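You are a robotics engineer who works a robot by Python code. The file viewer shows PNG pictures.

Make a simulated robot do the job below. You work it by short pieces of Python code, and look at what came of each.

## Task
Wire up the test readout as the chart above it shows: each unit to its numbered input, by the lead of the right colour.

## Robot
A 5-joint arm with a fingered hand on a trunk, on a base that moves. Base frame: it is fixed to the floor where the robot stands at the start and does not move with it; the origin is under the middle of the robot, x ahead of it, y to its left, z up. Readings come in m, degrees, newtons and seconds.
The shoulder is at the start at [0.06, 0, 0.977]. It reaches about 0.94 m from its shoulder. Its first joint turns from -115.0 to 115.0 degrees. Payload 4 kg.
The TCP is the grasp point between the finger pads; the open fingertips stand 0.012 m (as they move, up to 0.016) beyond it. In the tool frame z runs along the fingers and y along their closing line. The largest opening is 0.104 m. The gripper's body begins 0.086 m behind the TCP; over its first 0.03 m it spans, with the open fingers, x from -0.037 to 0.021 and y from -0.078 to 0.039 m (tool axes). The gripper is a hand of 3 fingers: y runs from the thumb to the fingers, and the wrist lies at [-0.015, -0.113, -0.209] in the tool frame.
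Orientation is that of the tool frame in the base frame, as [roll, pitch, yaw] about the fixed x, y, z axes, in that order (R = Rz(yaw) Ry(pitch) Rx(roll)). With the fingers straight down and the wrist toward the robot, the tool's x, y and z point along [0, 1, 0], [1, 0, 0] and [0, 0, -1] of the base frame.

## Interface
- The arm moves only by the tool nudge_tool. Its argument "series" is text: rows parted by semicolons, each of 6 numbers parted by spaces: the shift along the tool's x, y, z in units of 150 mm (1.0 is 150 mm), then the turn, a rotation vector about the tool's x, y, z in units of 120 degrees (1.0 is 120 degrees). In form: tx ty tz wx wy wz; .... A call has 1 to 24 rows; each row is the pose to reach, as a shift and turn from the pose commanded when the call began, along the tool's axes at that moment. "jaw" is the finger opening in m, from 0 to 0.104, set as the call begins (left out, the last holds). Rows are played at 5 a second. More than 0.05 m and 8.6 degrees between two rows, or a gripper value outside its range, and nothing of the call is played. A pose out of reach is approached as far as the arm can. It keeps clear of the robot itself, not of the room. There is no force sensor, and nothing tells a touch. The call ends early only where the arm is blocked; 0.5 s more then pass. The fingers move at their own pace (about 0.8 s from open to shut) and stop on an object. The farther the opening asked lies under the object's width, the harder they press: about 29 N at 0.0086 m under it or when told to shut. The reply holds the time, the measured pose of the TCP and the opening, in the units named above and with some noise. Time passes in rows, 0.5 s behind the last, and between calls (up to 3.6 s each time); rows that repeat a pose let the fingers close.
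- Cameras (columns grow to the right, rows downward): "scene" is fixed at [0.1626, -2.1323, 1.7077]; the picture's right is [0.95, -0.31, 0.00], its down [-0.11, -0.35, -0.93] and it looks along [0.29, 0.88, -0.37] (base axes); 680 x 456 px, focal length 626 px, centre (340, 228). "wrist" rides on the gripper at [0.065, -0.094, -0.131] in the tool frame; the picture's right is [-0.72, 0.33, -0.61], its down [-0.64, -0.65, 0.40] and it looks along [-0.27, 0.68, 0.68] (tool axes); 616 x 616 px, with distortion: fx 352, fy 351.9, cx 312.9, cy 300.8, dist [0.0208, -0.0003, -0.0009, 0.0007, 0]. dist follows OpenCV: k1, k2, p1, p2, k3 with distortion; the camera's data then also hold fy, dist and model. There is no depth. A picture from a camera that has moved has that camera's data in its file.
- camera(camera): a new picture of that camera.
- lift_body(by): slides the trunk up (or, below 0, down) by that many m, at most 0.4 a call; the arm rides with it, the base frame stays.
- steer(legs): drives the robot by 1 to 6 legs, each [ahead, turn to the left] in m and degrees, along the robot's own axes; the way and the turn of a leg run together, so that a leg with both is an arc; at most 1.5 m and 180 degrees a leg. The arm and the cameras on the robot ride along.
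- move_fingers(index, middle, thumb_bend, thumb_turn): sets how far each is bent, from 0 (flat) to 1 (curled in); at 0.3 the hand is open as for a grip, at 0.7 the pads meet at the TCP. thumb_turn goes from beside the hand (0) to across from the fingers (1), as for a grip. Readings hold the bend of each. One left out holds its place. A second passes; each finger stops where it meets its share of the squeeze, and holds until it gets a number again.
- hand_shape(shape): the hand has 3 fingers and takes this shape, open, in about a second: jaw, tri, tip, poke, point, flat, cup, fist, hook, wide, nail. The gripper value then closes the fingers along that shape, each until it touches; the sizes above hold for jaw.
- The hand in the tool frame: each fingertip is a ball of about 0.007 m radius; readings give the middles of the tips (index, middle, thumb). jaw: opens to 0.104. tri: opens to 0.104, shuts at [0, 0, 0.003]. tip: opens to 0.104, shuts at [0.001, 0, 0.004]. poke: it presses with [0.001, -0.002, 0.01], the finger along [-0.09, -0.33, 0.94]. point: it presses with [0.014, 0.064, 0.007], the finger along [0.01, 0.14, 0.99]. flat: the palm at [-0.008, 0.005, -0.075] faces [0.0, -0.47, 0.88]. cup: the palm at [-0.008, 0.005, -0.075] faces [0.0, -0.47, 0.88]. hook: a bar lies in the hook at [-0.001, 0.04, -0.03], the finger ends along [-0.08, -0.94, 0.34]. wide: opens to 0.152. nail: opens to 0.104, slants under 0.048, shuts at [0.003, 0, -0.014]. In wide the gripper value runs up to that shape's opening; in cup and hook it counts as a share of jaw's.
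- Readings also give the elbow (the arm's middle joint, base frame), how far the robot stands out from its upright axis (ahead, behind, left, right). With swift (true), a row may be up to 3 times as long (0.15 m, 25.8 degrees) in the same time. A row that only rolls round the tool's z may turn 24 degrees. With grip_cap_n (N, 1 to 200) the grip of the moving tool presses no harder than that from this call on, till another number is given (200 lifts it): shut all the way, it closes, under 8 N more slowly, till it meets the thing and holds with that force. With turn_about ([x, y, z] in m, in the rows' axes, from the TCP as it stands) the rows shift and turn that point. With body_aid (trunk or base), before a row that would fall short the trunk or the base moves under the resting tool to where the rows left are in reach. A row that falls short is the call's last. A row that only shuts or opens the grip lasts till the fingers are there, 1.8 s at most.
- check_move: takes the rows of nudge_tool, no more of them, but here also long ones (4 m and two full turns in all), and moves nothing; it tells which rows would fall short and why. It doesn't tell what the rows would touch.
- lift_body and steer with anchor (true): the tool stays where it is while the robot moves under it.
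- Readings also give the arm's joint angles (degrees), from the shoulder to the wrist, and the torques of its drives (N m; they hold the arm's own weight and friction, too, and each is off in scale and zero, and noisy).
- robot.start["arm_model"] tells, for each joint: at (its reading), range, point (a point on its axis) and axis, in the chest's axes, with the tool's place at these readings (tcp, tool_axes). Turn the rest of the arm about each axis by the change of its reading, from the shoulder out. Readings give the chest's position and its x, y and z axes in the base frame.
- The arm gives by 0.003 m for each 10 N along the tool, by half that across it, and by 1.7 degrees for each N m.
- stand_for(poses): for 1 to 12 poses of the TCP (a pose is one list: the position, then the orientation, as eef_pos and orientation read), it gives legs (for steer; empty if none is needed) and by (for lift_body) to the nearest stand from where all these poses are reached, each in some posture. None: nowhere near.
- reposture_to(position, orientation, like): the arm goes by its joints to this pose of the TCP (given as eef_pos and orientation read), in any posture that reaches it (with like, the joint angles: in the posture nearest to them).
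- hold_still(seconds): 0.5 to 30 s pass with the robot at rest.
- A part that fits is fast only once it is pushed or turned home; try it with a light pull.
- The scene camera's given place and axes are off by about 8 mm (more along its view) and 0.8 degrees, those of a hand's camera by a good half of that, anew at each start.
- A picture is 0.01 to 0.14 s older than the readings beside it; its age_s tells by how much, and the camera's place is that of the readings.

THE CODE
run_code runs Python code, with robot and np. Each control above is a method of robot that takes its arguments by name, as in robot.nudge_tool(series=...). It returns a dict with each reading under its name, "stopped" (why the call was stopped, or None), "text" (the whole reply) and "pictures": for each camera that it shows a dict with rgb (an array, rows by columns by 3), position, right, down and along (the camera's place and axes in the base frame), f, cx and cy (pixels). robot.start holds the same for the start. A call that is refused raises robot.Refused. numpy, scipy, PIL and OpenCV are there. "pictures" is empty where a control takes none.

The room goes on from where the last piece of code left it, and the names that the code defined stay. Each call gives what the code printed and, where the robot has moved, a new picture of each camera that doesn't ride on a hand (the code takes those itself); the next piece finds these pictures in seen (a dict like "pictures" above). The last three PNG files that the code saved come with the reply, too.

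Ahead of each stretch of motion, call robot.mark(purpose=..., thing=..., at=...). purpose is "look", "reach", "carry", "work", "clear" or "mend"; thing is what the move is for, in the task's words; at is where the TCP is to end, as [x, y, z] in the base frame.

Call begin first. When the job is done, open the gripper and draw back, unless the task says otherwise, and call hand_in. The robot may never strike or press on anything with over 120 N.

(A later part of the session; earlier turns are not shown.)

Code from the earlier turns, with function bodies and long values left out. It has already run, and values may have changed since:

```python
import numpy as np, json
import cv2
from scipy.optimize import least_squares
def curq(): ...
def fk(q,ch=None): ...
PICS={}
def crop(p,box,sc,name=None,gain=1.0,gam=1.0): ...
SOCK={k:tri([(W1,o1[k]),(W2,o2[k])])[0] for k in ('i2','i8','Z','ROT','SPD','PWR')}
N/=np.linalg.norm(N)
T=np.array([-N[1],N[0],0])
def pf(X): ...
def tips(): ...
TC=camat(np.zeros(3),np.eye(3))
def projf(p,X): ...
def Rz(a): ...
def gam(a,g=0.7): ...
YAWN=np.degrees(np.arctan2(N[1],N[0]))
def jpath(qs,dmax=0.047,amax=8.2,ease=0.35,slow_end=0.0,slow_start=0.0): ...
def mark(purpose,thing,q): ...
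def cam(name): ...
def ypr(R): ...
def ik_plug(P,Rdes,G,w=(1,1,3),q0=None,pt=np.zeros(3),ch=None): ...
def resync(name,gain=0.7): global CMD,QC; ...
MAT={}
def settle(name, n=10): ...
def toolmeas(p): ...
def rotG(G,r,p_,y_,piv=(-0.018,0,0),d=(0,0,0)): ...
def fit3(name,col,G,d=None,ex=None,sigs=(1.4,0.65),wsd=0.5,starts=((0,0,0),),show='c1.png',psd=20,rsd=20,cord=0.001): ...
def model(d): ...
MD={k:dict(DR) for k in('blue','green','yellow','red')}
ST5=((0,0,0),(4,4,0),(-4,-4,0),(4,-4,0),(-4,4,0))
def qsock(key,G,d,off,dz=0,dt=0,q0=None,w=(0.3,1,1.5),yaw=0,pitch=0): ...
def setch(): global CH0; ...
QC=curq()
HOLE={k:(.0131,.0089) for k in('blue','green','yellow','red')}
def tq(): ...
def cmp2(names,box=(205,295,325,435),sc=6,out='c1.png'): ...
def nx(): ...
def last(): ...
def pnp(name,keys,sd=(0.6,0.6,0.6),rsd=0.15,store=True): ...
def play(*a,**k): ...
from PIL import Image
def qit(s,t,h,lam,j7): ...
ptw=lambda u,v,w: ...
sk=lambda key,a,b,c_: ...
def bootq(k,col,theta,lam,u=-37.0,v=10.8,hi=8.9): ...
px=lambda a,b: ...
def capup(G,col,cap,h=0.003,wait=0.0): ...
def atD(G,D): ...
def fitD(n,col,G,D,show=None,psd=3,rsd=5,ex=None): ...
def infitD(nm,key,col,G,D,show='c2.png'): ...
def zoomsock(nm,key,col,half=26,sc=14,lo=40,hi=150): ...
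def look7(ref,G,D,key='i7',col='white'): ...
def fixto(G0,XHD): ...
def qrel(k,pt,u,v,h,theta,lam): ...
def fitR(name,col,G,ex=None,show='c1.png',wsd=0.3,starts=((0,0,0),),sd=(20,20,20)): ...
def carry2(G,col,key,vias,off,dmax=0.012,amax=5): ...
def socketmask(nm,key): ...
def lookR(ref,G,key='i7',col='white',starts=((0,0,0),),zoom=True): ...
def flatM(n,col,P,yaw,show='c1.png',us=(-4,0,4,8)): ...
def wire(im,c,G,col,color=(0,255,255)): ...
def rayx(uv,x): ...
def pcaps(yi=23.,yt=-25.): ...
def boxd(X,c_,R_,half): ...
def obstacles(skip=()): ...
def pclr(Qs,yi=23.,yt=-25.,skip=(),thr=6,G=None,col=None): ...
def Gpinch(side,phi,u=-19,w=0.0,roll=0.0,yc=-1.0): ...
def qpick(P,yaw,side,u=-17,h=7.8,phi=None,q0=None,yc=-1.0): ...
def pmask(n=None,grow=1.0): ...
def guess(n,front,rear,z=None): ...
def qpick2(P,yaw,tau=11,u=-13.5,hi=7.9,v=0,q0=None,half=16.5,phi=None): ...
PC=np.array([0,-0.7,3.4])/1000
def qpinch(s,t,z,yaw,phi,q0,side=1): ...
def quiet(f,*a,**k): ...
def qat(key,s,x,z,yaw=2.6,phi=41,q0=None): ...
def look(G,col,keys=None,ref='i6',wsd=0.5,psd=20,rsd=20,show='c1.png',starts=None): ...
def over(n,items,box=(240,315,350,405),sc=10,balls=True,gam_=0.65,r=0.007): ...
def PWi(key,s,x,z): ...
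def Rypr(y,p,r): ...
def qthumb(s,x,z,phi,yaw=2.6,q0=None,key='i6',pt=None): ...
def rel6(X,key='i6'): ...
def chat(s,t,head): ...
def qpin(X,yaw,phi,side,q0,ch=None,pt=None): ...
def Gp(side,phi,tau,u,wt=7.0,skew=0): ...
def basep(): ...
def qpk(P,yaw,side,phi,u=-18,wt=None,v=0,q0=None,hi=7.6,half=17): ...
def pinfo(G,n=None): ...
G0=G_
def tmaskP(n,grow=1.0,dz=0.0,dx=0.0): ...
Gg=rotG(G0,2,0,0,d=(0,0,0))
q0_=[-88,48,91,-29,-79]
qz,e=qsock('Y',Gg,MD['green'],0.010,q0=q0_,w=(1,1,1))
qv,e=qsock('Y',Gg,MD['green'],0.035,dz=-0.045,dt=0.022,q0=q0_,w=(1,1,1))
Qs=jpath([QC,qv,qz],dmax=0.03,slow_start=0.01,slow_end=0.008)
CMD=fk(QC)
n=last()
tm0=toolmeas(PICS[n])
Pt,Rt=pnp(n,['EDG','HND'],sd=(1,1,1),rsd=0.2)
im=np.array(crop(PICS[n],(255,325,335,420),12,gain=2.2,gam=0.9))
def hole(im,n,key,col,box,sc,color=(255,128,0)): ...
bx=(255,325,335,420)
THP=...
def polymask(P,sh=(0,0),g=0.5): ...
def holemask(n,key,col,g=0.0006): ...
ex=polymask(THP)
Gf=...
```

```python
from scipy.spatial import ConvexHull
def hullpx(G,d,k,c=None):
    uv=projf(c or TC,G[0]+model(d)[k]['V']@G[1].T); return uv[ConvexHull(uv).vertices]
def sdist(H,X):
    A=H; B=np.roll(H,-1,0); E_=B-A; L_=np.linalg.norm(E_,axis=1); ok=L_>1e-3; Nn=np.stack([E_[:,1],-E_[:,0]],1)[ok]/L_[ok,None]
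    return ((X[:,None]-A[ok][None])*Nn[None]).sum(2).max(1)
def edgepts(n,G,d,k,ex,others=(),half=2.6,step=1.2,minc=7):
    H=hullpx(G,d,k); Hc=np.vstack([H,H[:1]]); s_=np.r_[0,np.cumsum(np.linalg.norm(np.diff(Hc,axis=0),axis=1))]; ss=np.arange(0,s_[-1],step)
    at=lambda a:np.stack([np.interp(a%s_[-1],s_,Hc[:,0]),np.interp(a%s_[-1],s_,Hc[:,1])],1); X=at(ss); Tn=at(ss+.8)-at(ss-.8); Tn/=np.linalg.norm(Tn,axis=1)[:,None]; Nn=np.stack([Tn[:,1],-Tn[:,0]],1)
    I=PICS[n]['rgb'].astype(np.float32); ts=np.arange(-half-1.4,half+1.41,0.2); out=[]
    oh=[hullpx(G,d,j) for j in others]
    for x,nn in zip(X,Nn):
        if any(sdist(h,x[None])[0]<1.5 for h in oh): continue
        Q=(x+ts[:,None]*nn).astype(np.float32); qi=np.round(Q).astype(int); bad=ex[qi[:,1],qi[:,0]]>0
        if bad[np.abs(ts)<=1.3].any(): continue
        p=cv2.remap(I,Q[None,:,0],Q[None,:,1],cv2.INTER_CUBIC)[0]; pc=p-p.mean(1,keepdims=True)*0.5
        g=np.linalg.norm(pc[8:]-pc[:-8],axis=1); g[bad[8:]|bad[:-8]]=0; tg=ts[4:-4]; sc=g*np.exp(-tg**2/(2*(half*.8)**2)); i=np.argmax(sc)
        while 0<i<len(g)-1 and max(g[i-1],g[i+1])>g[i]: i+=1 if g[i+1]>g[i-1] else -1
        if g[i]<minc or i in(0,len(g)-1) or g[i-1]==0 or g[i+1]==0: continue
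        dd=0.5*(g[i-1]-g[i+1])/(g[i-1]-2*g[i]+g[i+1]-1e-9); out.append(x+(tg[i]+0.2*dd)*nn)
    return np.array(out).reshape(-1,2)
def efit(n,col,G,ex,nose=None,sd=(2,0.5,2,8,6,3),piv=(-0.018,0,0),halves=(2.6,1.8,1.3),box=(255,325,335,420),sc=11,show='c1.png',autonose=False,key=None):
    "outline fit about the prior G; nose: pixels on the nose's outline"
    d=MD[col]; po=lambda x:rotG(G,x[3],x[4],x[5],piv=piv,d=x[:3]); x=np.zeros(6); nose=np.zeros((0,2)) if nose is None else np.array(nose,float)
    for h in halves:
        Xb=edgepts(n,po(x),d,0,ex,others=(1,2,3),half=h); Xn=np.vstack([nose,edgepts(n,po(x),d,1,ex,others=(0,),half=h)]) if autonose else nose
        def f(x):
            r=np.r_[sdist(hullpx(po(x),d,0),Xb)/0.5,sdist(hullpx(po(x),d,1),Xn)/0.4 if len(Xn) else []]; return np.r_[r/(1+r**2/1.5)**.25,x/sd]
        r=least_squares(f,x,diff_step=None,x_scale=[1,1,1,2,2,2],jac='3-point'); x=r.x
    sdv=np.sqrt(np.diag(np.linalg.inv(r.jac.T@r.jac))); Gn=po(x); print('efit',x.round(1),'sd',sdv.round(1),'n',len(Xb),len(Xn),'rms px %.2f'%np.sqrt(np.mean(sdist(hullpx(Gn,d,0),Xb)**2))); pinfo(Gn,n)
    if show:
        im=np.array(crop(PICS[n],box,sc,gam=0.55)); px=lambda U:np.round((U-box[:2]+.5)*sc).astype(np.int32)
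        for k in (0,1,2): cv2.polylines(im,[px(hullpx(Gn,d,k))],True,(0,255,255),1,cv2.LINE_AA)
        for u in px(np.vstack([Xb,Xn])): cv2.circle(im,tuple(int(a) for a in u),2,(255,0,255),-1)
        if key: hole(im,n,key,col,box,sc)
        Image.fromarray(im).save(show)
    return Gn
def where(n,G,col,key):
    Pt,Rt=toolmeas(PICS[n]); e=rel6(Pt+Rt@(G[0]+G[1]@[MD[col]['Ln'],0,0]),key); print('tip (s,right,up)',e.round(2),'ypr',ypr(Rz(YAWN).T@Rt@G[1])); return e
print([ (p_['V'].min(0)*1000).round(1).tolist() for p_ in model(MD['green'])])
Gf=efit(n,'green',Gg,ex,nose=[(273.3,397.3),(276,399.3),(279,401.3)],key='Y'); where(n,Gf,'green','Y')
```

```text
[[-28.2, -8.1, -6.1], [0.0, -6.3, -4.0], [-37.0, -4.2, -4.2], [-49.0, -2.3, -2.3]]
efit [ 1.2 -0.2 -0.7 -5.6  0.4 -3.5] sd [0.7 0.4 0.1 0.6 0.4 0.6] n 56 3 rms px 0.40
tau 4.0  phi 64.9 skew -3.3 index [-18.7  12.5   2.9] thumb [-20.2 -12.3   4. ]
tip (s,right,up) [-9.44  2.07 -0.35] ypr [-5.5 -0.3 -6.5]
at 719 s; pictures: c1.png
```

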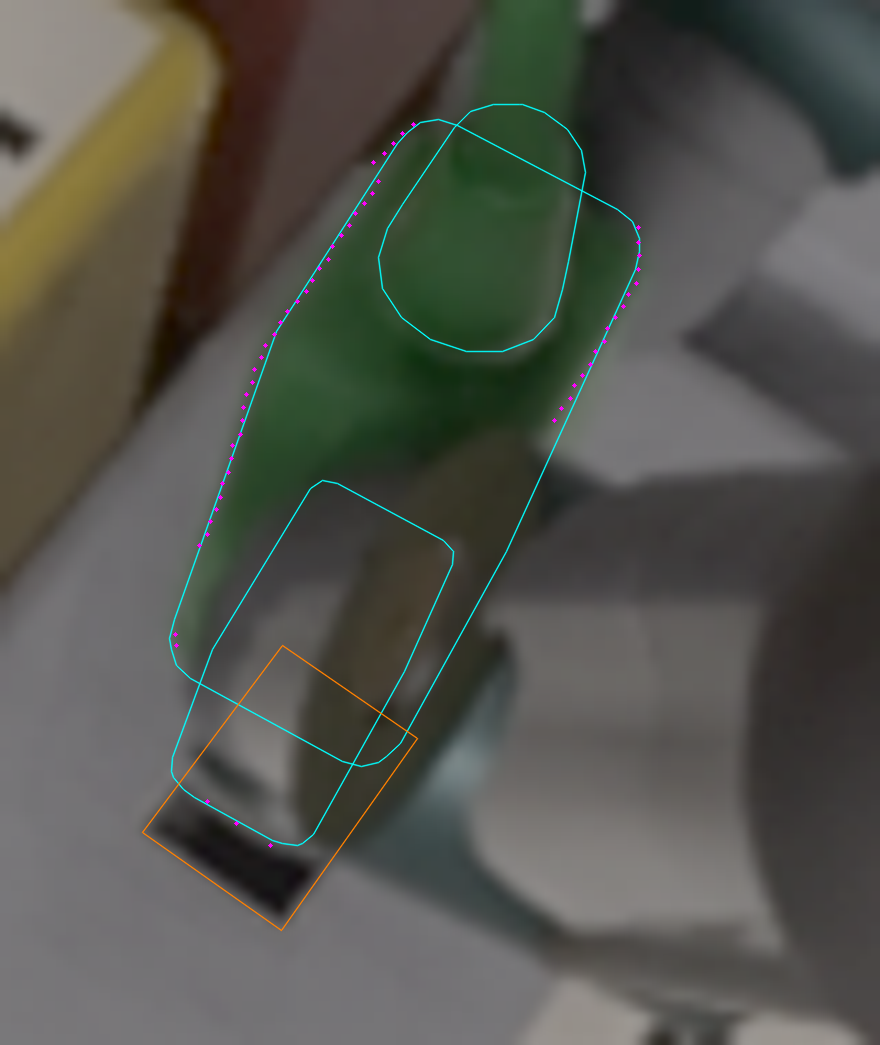

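```python
HUEV={'green':(-.5,1,-.5),'red':(1,-.5,-.5),'yellow':(.5,.5,-1),'white':(.33,.33,.33),'blue':(-.7,-.2,.9),'pink':(1,-.8,-.2),'orange':(1,-.1,-.9),'purple':(.3,-1,.7)}
def edgepts(n,G,d,k,ex,others=(),half=2.6,step=1.2,minc=4,hv=None):
    H=hullpx(G,d,k); Hc=np.vstack([H,H[:1]]); s_=np.r_[0,np.cumsum(np.linalg.norm(np.diff(Hc,axis=0),axis=1))]; ss=np.arange(0,s_[-1],step)
    at=lambda a:np.stack([np.interp(a%s_[-1],s_,Hc[:,0]),np.interp(a%s_[-1],s_,Hc[:,1])],1); X=at(ss); Tn=at(ss+.8)-at(ss-.8); Tn/=np.linalg.norm(Tn,axis=1)[:,None]; Nn=np.stack([Tn[:,1],-Tn[:,0]],1)
    I=(PICS[n]['rgb'].astype(np.float32)@np.array(hv,np.float32)); ts=np.arange(-half-1.6,half+1.61,0.2); out=[]
    oh=[hullpx(G,d,j) for j in others]
    for x,nn in zip(X,Nn):
        if any(sdist(h,x[None])[0]<1.5 for h in oh): continue
        Q=(x+ts[:,None]*nn).astype(np.float32); qi=np.round(Q).astype(int); bad=ex[qi[:,1],qi[:,0]]>0
        if bad[np.abs(ts)<=1.3].any(): continue
        p=cv2.remap(I,Q[None,:,0],Q[None,:,1],cv2.INTER_CUBIC)[0]
        g=p[:-10]-p[10:]; g[bad[10:]|bad[:-10]]=0; tg=ts[5:-5]; sc=g*np.exp(-tg**2/(2*(half*.8)**2)); i=np.argmax(sc)
        while 0<i<len(g)-1 and max(g[i-1],g[i+1])>g[i]: i+=1 if g[i+1]>g[i-1] else -1
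        if g[i]<minc or i in(0,len(g)-1) or g[i-1]==0 or g[i+1]==0: continue
        dd=0.5*(g[i-1]-g[i+1])/(g[i-1]-2*g[i]+g[i+1]-1e-9); out.append(x+(tg[i]+0.2*dd)*nn)
    return np.array(out).reshape(-1,2)
def efit(n,col,G,ex,nose=None,boot=None,body=None,sd=(2,0.5,2,8,6,3),piv=(-0.018,0,0),halves=(2.6,1.8,1.3),box=(255,325,335,420),sc=11,show='c1.png',nosehv=None,key=None,hv=None):
    "outline fit about the prior G; nose, boot, body: pixels marked by hand on their outlines"
    d=MD[col]; po=lambda x:rotG(G,x[3],x[4],x[5],piv=piv,d=x[:3]); x=np.zeros(7); A2=lambda a:np.zeros((0,2)) if a is None else np.array(a,float); nose,boot,body=A2(nose),A2(boot),A2(body)
    for h in halves:
        Xb=np.vstack([body,edgepts(n,po(x),d,0,ex,others=(1,2,3),half=h,hv=hv or HUEV[col])]); Xn=np.vstack([nose,edgepts(n,po(x),d,1,ex,others=(0,),half=h,hv=nosehv)]) if nosehv else nose
        def f(x):
            g=po(x); r=np.r_[(sdist(hullpx(g,d,0),Xb)-x[6])/0.6,sdist(hullpx(g,d,1),Xn)/0.4 if len(Xn) else [],sdist(hullpx(g,d,2),boot)/0.6 if len(boot) else []]; return np.r_[r/(1+r**2/1.5)**.25,x/np.r_[sd,0.2]]
        r=least_squares(f,x,x_scale=[1,1,1,2,2,2,.3],jac='3-point'); x=r.x
    sdv=np.sqrt(np.diag(np.linalg.inv(r.jac.T@r.jac))); Gn=po(x); print('efit',x.round(1),'sd',sdv.round(1),'n',len(Xb),len(Xn),'rms px %.2f'%np.sqrt(np.mean((sdist(hullpx(Gn,d,0),Xb)-x[6])**2))); pinfo(Gn,n)
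    if show:
        im=np.array(crop(PICS[n],box,sc,gam=0.55)); px=lambda U:np.round((U-box[:2]+.5)*sc).astype(np.int32)
        for k in (0,1,2): cv2.polylines(im,[px(hullpx(Gn,d,k))],True,(0,255,255),1,cv2.LINE_AA)
        for u in px(np.vstack([Xb,Xn,boot])): cv2.circle(im,tuple(int(a) for a in u),2,(255,0,255),-1)
        if key: hole(im,n,key,col,box,sc)
        Image.fromarray(im).save(show)
    return Gn
Gf=efit(n,'green',Gg,ex,nose=[(273.3,397.3),(276,399.3),(279,401.3)],boot=[(288.7,350),(291,354.5),(297.5,357.6),(302.5,356.2),(305.7,351)],key='Y'); where(n,Gf,'green','Y')
Ga=efit('w370','green',G0,tmaskP('w370'),show='c2.png')
```

```text
efit [ 1.6 -0.4 -0.3 -3.7 -1.4 -2.6  0.3] sd [0.7 0.4 0.1 0.8 0.6 0.4 0.1] n 57 3 rms px 0.36
tau 5.8  phi 62.9 skew -2.7 index [-18.8  12.9   2.1] thumb [-20.6 -11.9   4.1]
tip (s,right,up) [-9.08  1.83  1.01] ypr [-4.6 -2.1 -4.6]
efit [ 0.8 -0.  -0.6  3.8  0.2 -0.5 -0. ] sd [0.7 0.5 0.1 1.2 0.5 1.2 0.2] n 58 0 rms px 0.33
tau 11.3  phi 64.1 skew -0.4 index [-18.2  19.1  -0.4] thumb [-19.6 -19.2   9.4]
at 719 s; pictures: c1.png, c2.png
```

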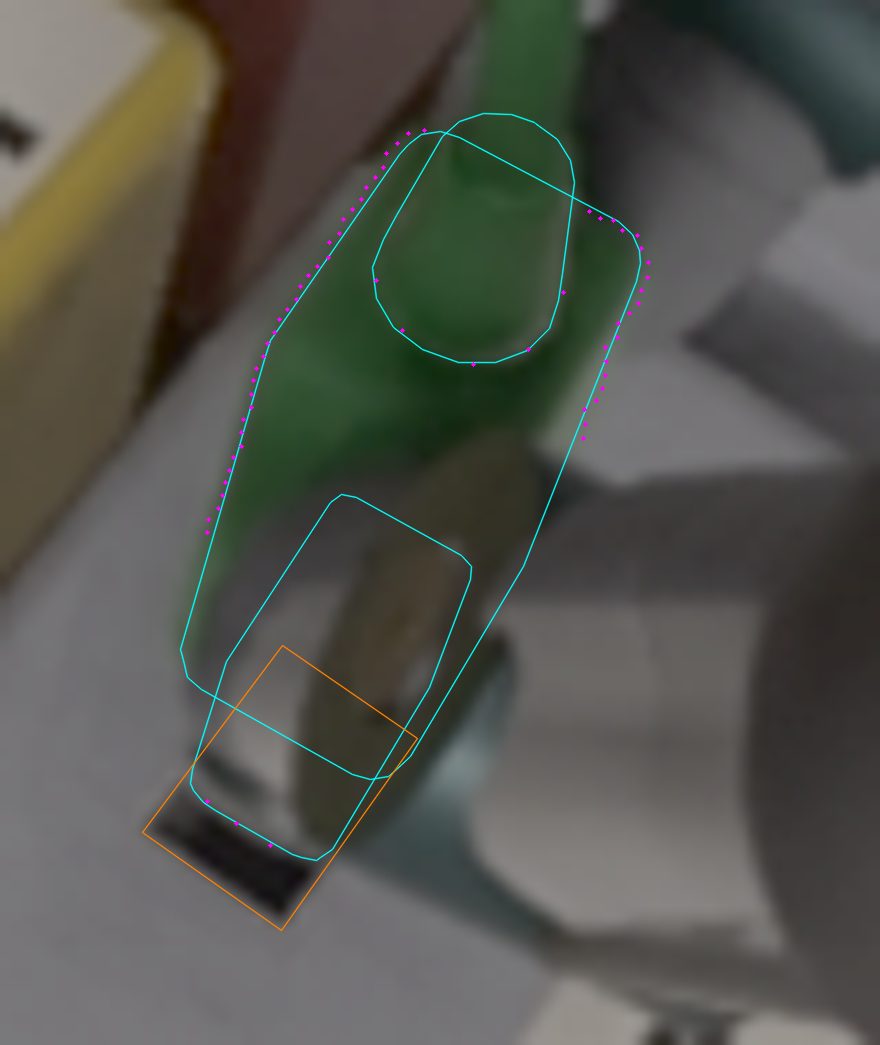

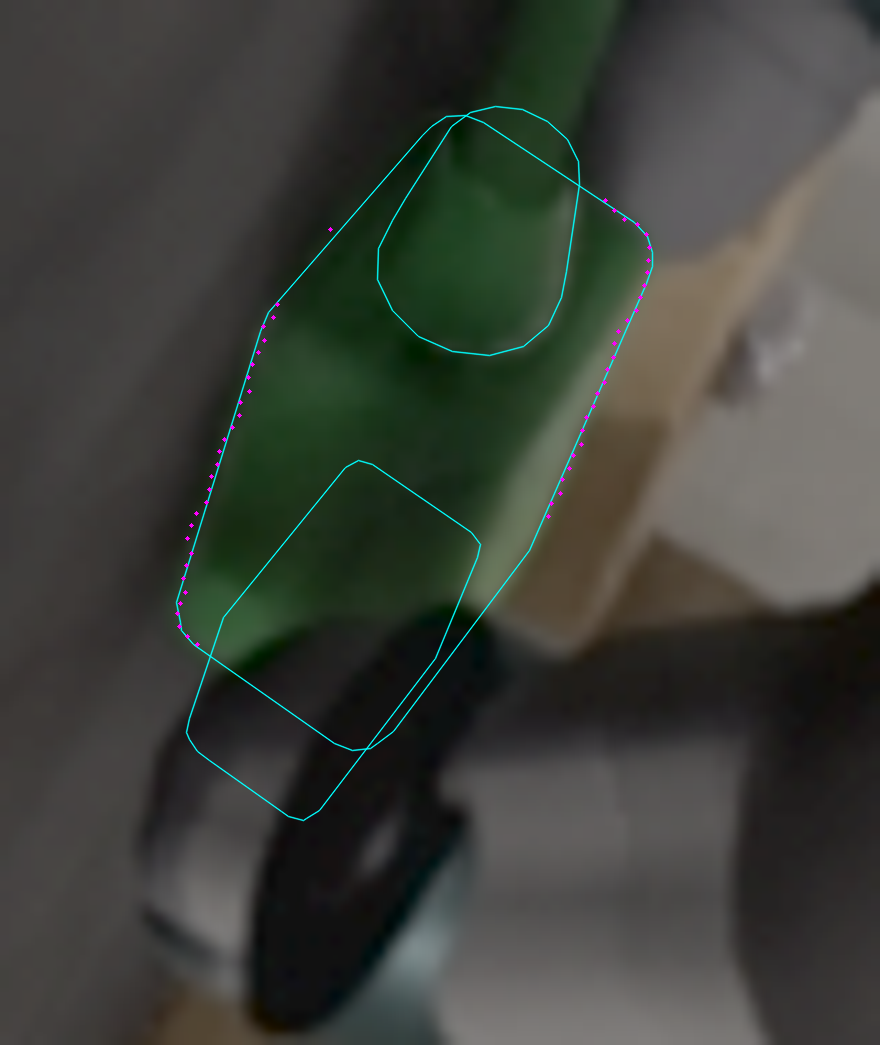

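```python
Gf=efit(n,'green',Gg,ex,nose=[(273.3,397.3),(276,399.3),(279,401.3)],boot=[(288.7,350),(291,354.5),(297.5,357.6),(302.5,356.2),(305.7,351)],body=[(270.2,381),(270.2,383.5),(271.3,376.5),(272.6,372.5)],key='Y',show=None); where(n,Gf,'green','Y')
Gg=Gf; resync(n,0.8)
def qtip(key,G,col,s,x,z,w=(1,1,1),q0=None,yaw=0,pitch=0,pr=False):
    q,e=qsock(key,G,MD[col],-s/1000,dz=z/1000,dt=-x/1000,q0=QC if q0 is None else q0,w=w,yaw=yaw,pitch=pitch)
    if pr: print(q.round(1),e)
    return q
mark('work','green lead, plug into Y scale',qtip('Y',Gg,'green',12.8,0,0))
play([qtip('Y',Gg,'green',-6,1.9,0.4,pr=True),qtip('Y',Gg,'green',-3.5,1.85,0.4)])
n=nx(); settle(n); pnp(n,['EDG','HND'],sd=(1,1,1),rsd=0.2); where(n,Gg,'green','Y'); print(tq())
def zoom(n,G,col,key,box=(258,368,303,415),sc=20,gain=2.2,wire_=True):
    im=np.array(crop(PICS[n],box,sc,gain=gain,gam=0.9)); im2=im.copy(); px=lambda U:np.round((U-box[:2]+.5)*sc).astype(np.int32)
    for k in (0,1): cv2.polylines(im2,[px(hullpx(G,MD[col],k))],True,(0,255,255),1,cv2.LINE_AA)
    hole(im2,n,key,col,box,sc); return np.hstack([im,im2])
Image.fromarray(zoom(n,Gg,'green','Y')).save('c1.png')
```

```text
efit [ 1.6 -0.4 -0.4 -3.7 -0.3 -2.7  0.3] sd [0.7 0.4 0.1 0.8 0.4 0.4 0.1] n 62 3 rms px 0.35
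tau 5.8  phi 64.0 skew -2.6 index [-18.9  12.8   2.2] thumb [-20.7 -11.9   4.2]
tip (s,right,up) [-9.06  1.87  0.33] ypr [-4.8 -1.  -4.6]
[-88.1  44.5  92.6 -22.6 -81.3] [-2.3 -1.5 -5.7]
t 719.9 rows 2 stopped None | err mm [ 0.3  0.3 -1.1] deg [-0.    0.07  0.01] | q [-88.   45.   91.9 -22.3 -81.3] gap 0.012
settled after 3
pnp [-0.05 -0.82  0.09 -0.03 -0.    0.02] res px [ 0.03 -0.03 -0.03  0.04]
tip (s,right,up) [-3.23  2.14 -0.38] ypr [-5.8 -1.6 -2.2]
[  1.44 -22.41  -7.58  -1.2   -0.19]
at 720 s; pictures: scene, c1.png
```

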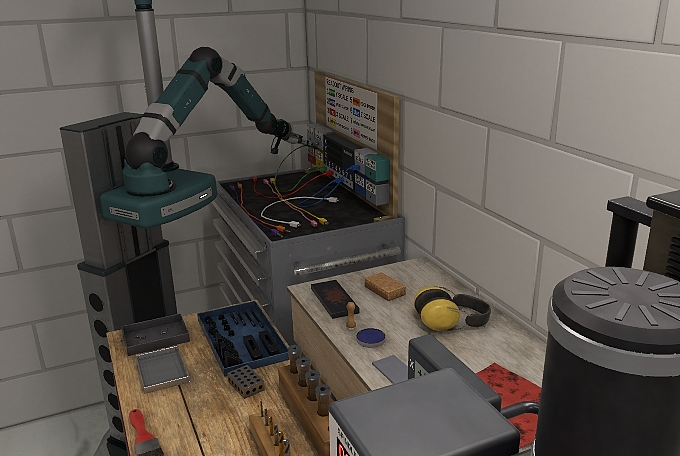

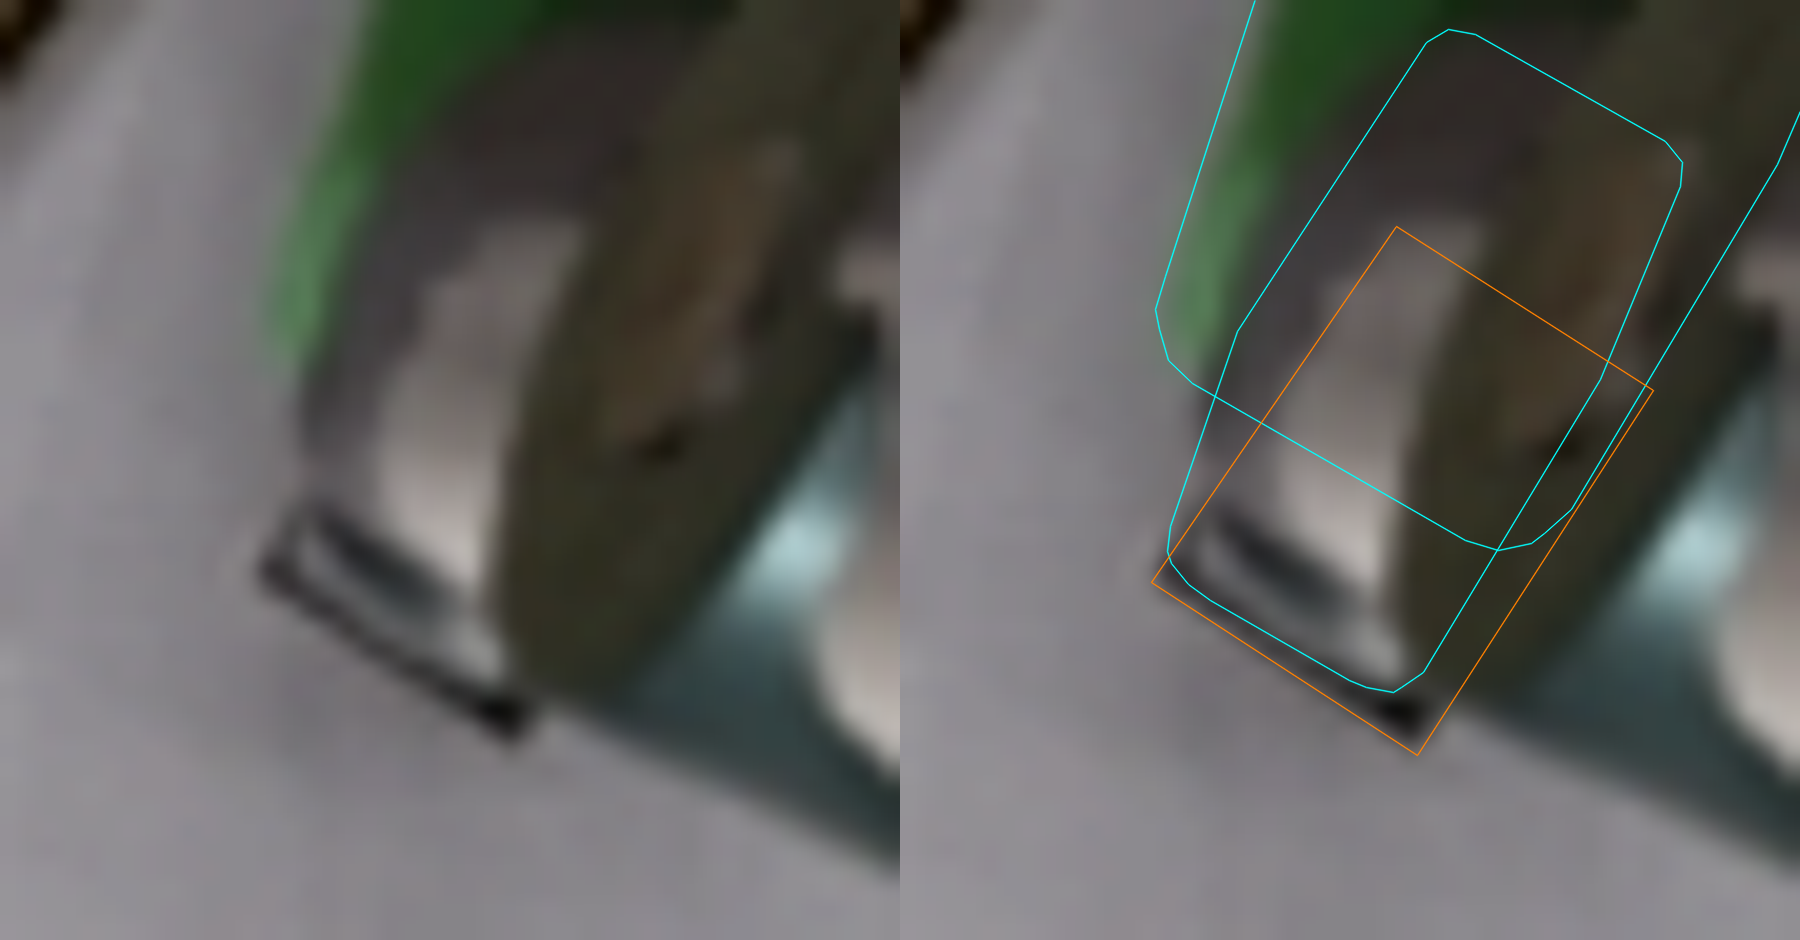

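```python
def gl(G,col,pts):
    "offsets (s,right,up) in mm from the commanded pose; attitude kept as well as the arm can"
    P,R=fk(QC); pt=G[0]+G[1]@[MD[col]['Ln'],0,0]; Rp=R@G[1]; out=[]; q=QC
    for a,b,c_ in pts: q,_=ik_plug(P+R@pt+(a*N-b*T+np.array([0,0,c_]))/1000,Rp,G,w=(1,1,1),q0=q,pt=np.array([MD[col]['Ln'],0,0])); out.append(q)
    return out
def force(t1,t0):
    "force on the tool (s,right,up) from the change of the drive torques"
    q=curq(); P0_,R0_=fk(q); Jm=[]
    for j in range(5):
        dq=np.array(q,float); dq[j]+=0.1; P1,R1=fk(dq); Jm.append((P1+R1@PC-P0_-R0_@PC)/np.radians(0.1))
    Jm=np.array(Jm); w_=1/np.array([1.0,1.0,.6,.15,.06]); F=-np.linalg.lstsq(Jm*w_[:,None],(t1-t0)*w_,rcond=None)[0]; return np.array([F@N,-F@T,F[2]]).round(1)
T0=tq(); play(gl(Gg,'green',[(1.8,-1.0,0),(3.5,-2.0,0),(5.0,-2.2,0),(6.5,-2.2,0)]))
n=nx(); settle(n); pnp(n,['EDG','HND'],sd=(1,1,1),rsd=0.2); where(n,Gg,'green','Y'); print(tq(),force(tq(),T0))
Image.fromarray(zoom(n,Gg,'green','Y')).save('c1.png'); cmp2(['w375',n],box=(245,310,345,420),sc=7,out='c2.png')
```

```text
t 721.0 rows 4 stopped None | err mm [-1.6  0.  -1.3] deg [-0.09  0.09  0.1 ] | q [-87.9  45.7  90.4 -21.4 -81.4] gap 0.0127
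pnp [ 0.03 -0.96  0.29  0.06 -0.   -0.02] res px [ 0.07  0.01 -0.06  0.01]
tip (s,right,up) [1.65 0.14 0.05] ypr [-5.8 -1.6 -2.3]
[  2.29 -22.26  -8.27  -1.32  -0.23] [-3.   0.5  0.8]
at 721 s; pictures: scene, c1.png, c2.png
```

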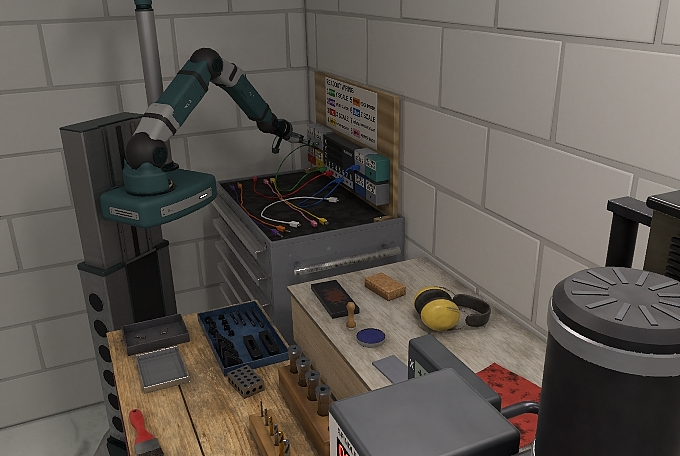

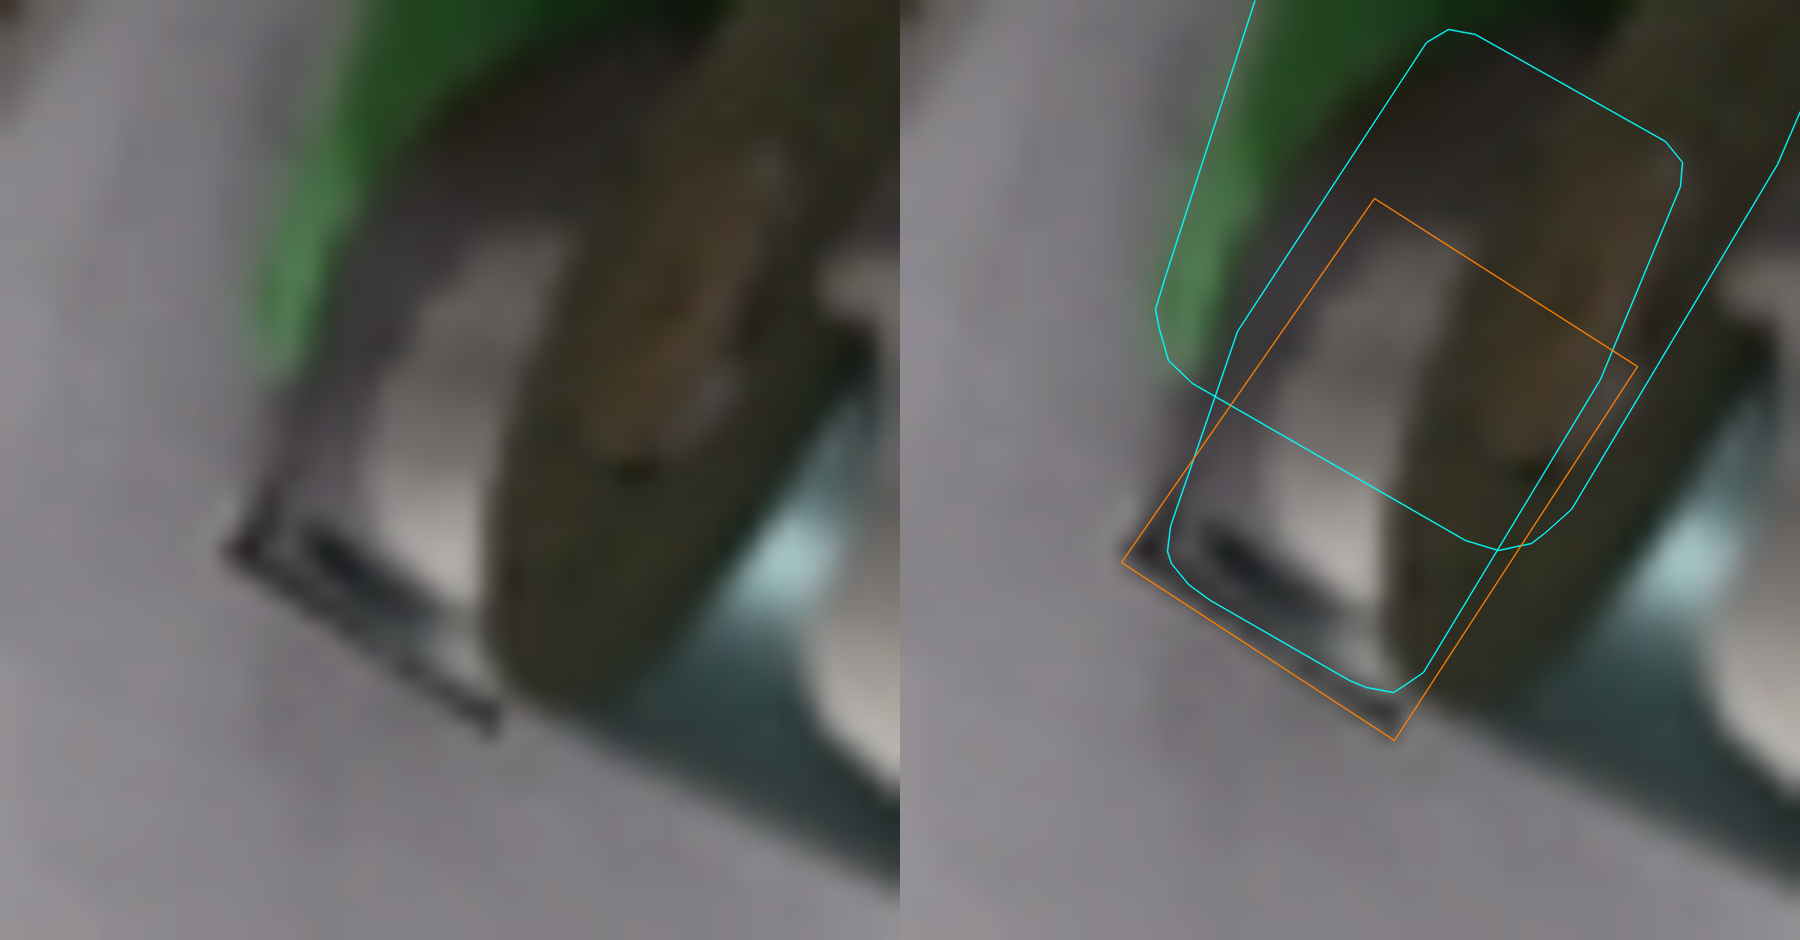

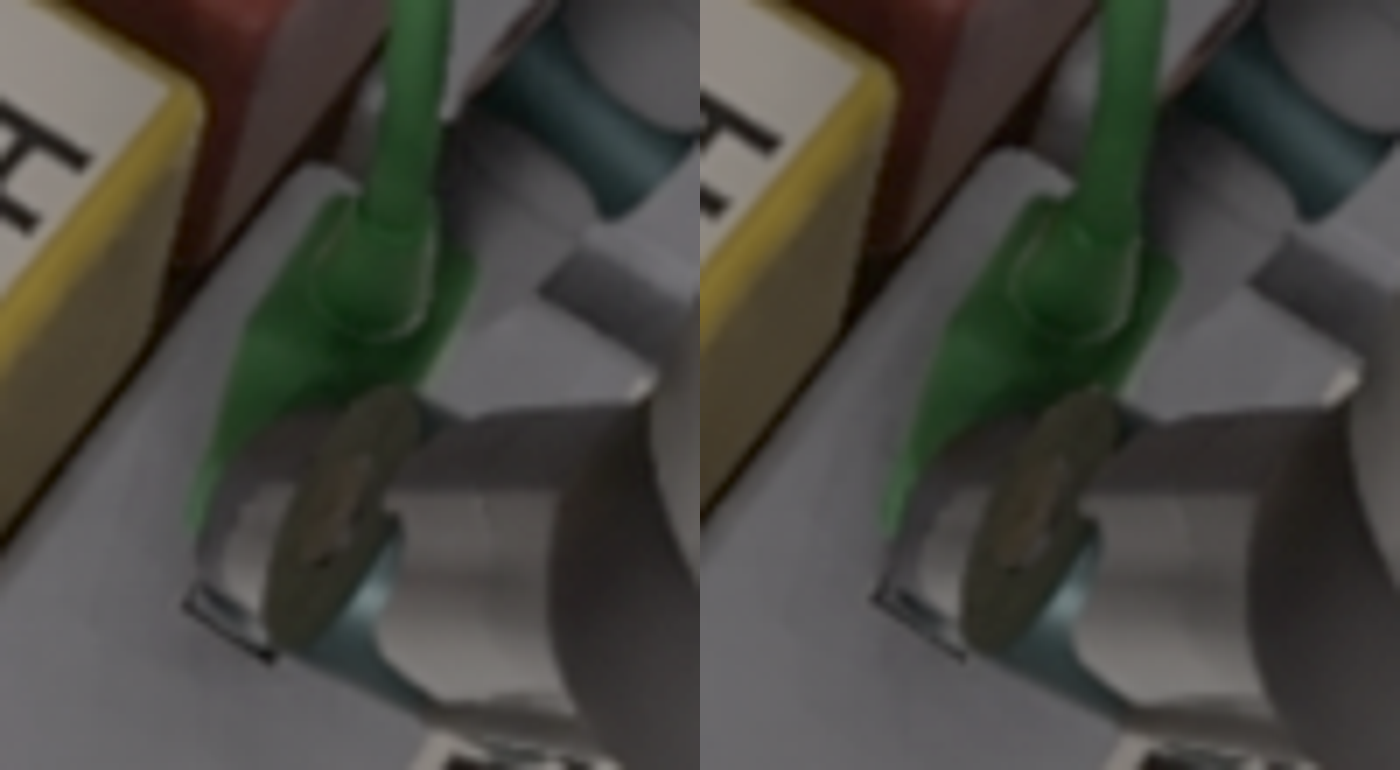

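```python
play(gl(Gg,'green',[(1.6,0.4,-0.2),(3.3,0.9,-0.3),(5.0,1.5,-0.3)]),cap=12)
n=nx(); settle(n); pnp(n,['EDG','HND'],sd=(1,1,1),rsd=0.2); where(n,Gg,'green','Y'); print(tq(),force(tq(),T0))
Image.fromarray(zoom(n,Gg,'green','Y')).save('c1.png'); cmp2(['w376',n],box=(245,310,345,420),sc=7,out='c2.png')
```

```text
t 722.1 rows 3 stopped None | err mm [-3.7 -0.3  0.1] deg [-0.07  0.17  0.12] | q [-87.7  46.   89.8 -21.  -81.5] gap 0.0127
settled after 4
pnp [ 0.08 -0.83  0.    0.04 -0.   -0.03] res px [ 0.04  0.01 -0.04  0.  ]
tip (s,right,up) [4.53 1.43 0.93] ypr [-6.1 -1.6 -2.4]
[  4.84 -22.63  -9.06  -1.62  -0.32] [-6.7 -1.1  0.8]
at 722 s; pictures: scene, c1.png, c2.png
```

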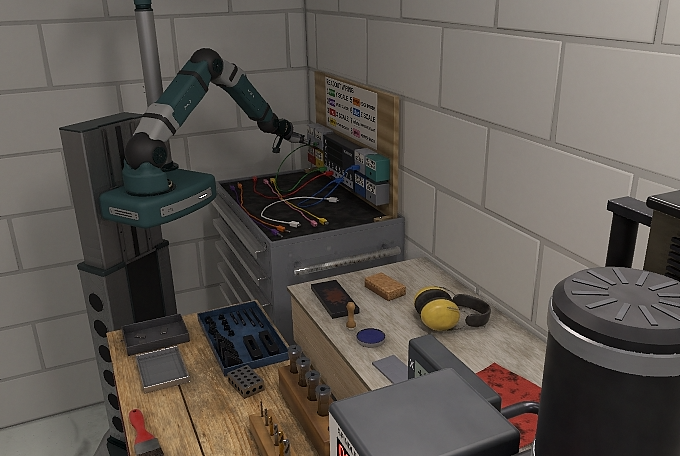

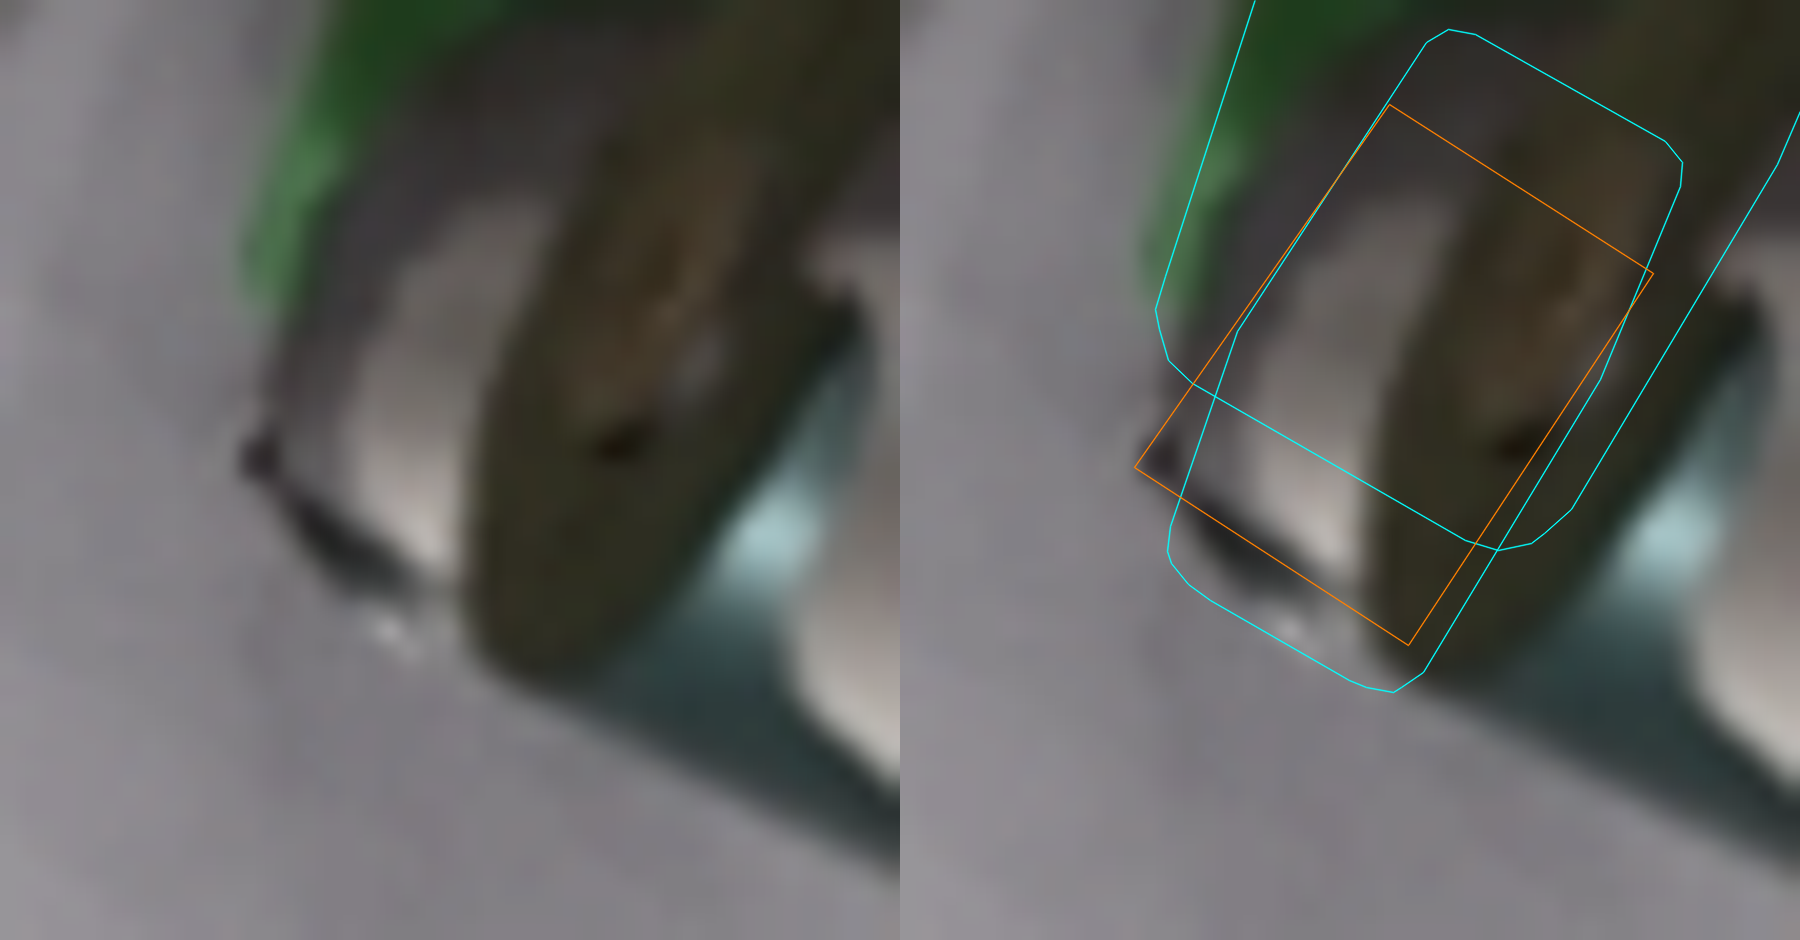

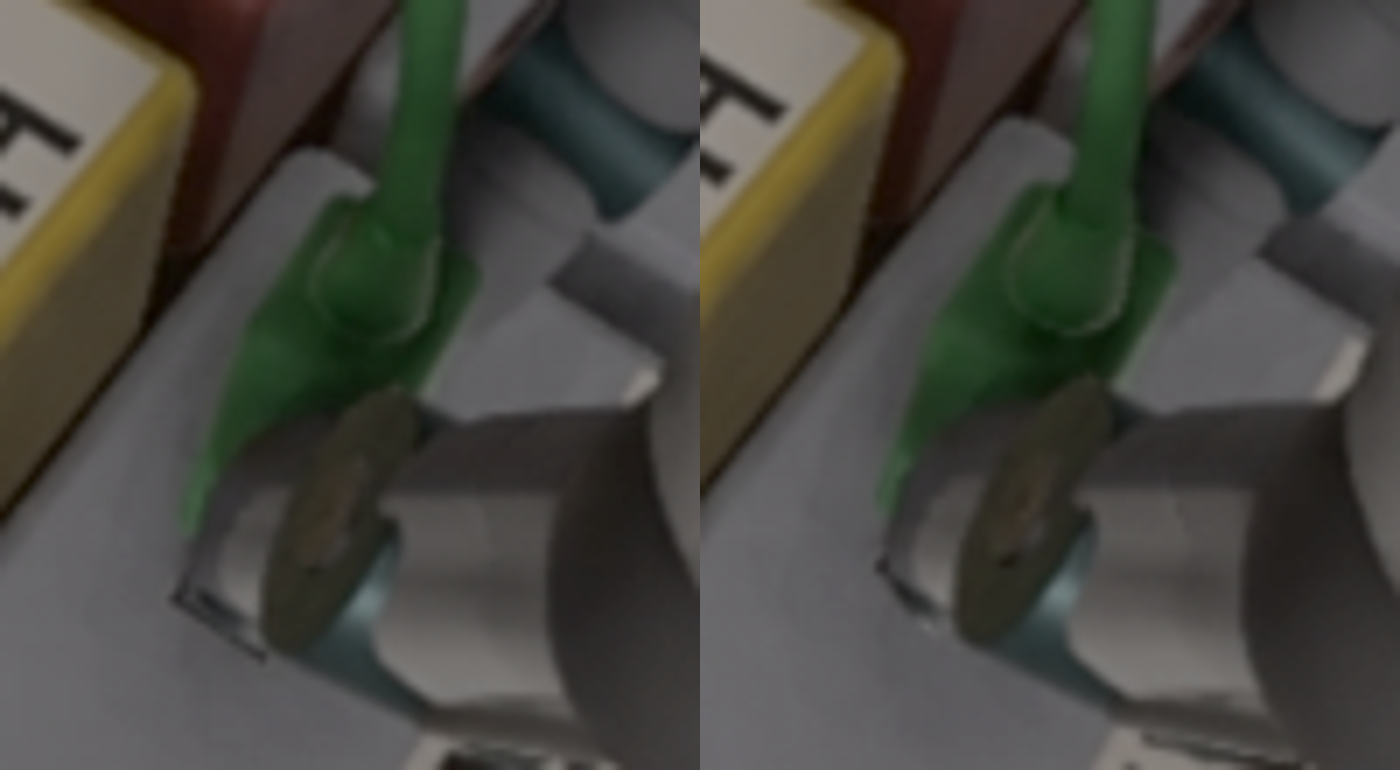

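```python
play(gl(Gg,'green',[(2,0.4,-0.3),(4,0.8,-0.6),(6,1.1,-0.9),(8,1.3,-1.1)]),cap=20)
n=nx(); settle(n); pnp(n,['EDG','HND'],sd=(1,1,1),rsd=0.2); where(n,Gg,'green','Y'); print(tq(),force(tq(),T0))
Image.fromarray(zoom(n,Gg,'green','Y',box=(255,355,305,405),sc=17)).save('c1.png'); cmp2(['w377',n],box=(245,310,345,420),sc=7,out='c2.png')
```

```text
t 723.2 rows 4 stopped None | err mm [-5.9  0.3  0. ] deg [-0.04  0.22  0.28] | q [-87.5  46.8  88.4 -20.4 -81.6] gap 0.0126
pnp [-0.   -0.66  0.03  0.02  0.   -0.01] res px [ 0.03 -0.   -0.03  0.01]
tip (s,right,up) [ 9.58  1.2  -0.24] ypr [-6.2 -1.7 -2.5]
[  7.31 -22.6  -10.28  -1.88  -0.44] [-12.3  -1.7   1.7]
at 723 s; pictures: scene, c1.png, c2.png
```

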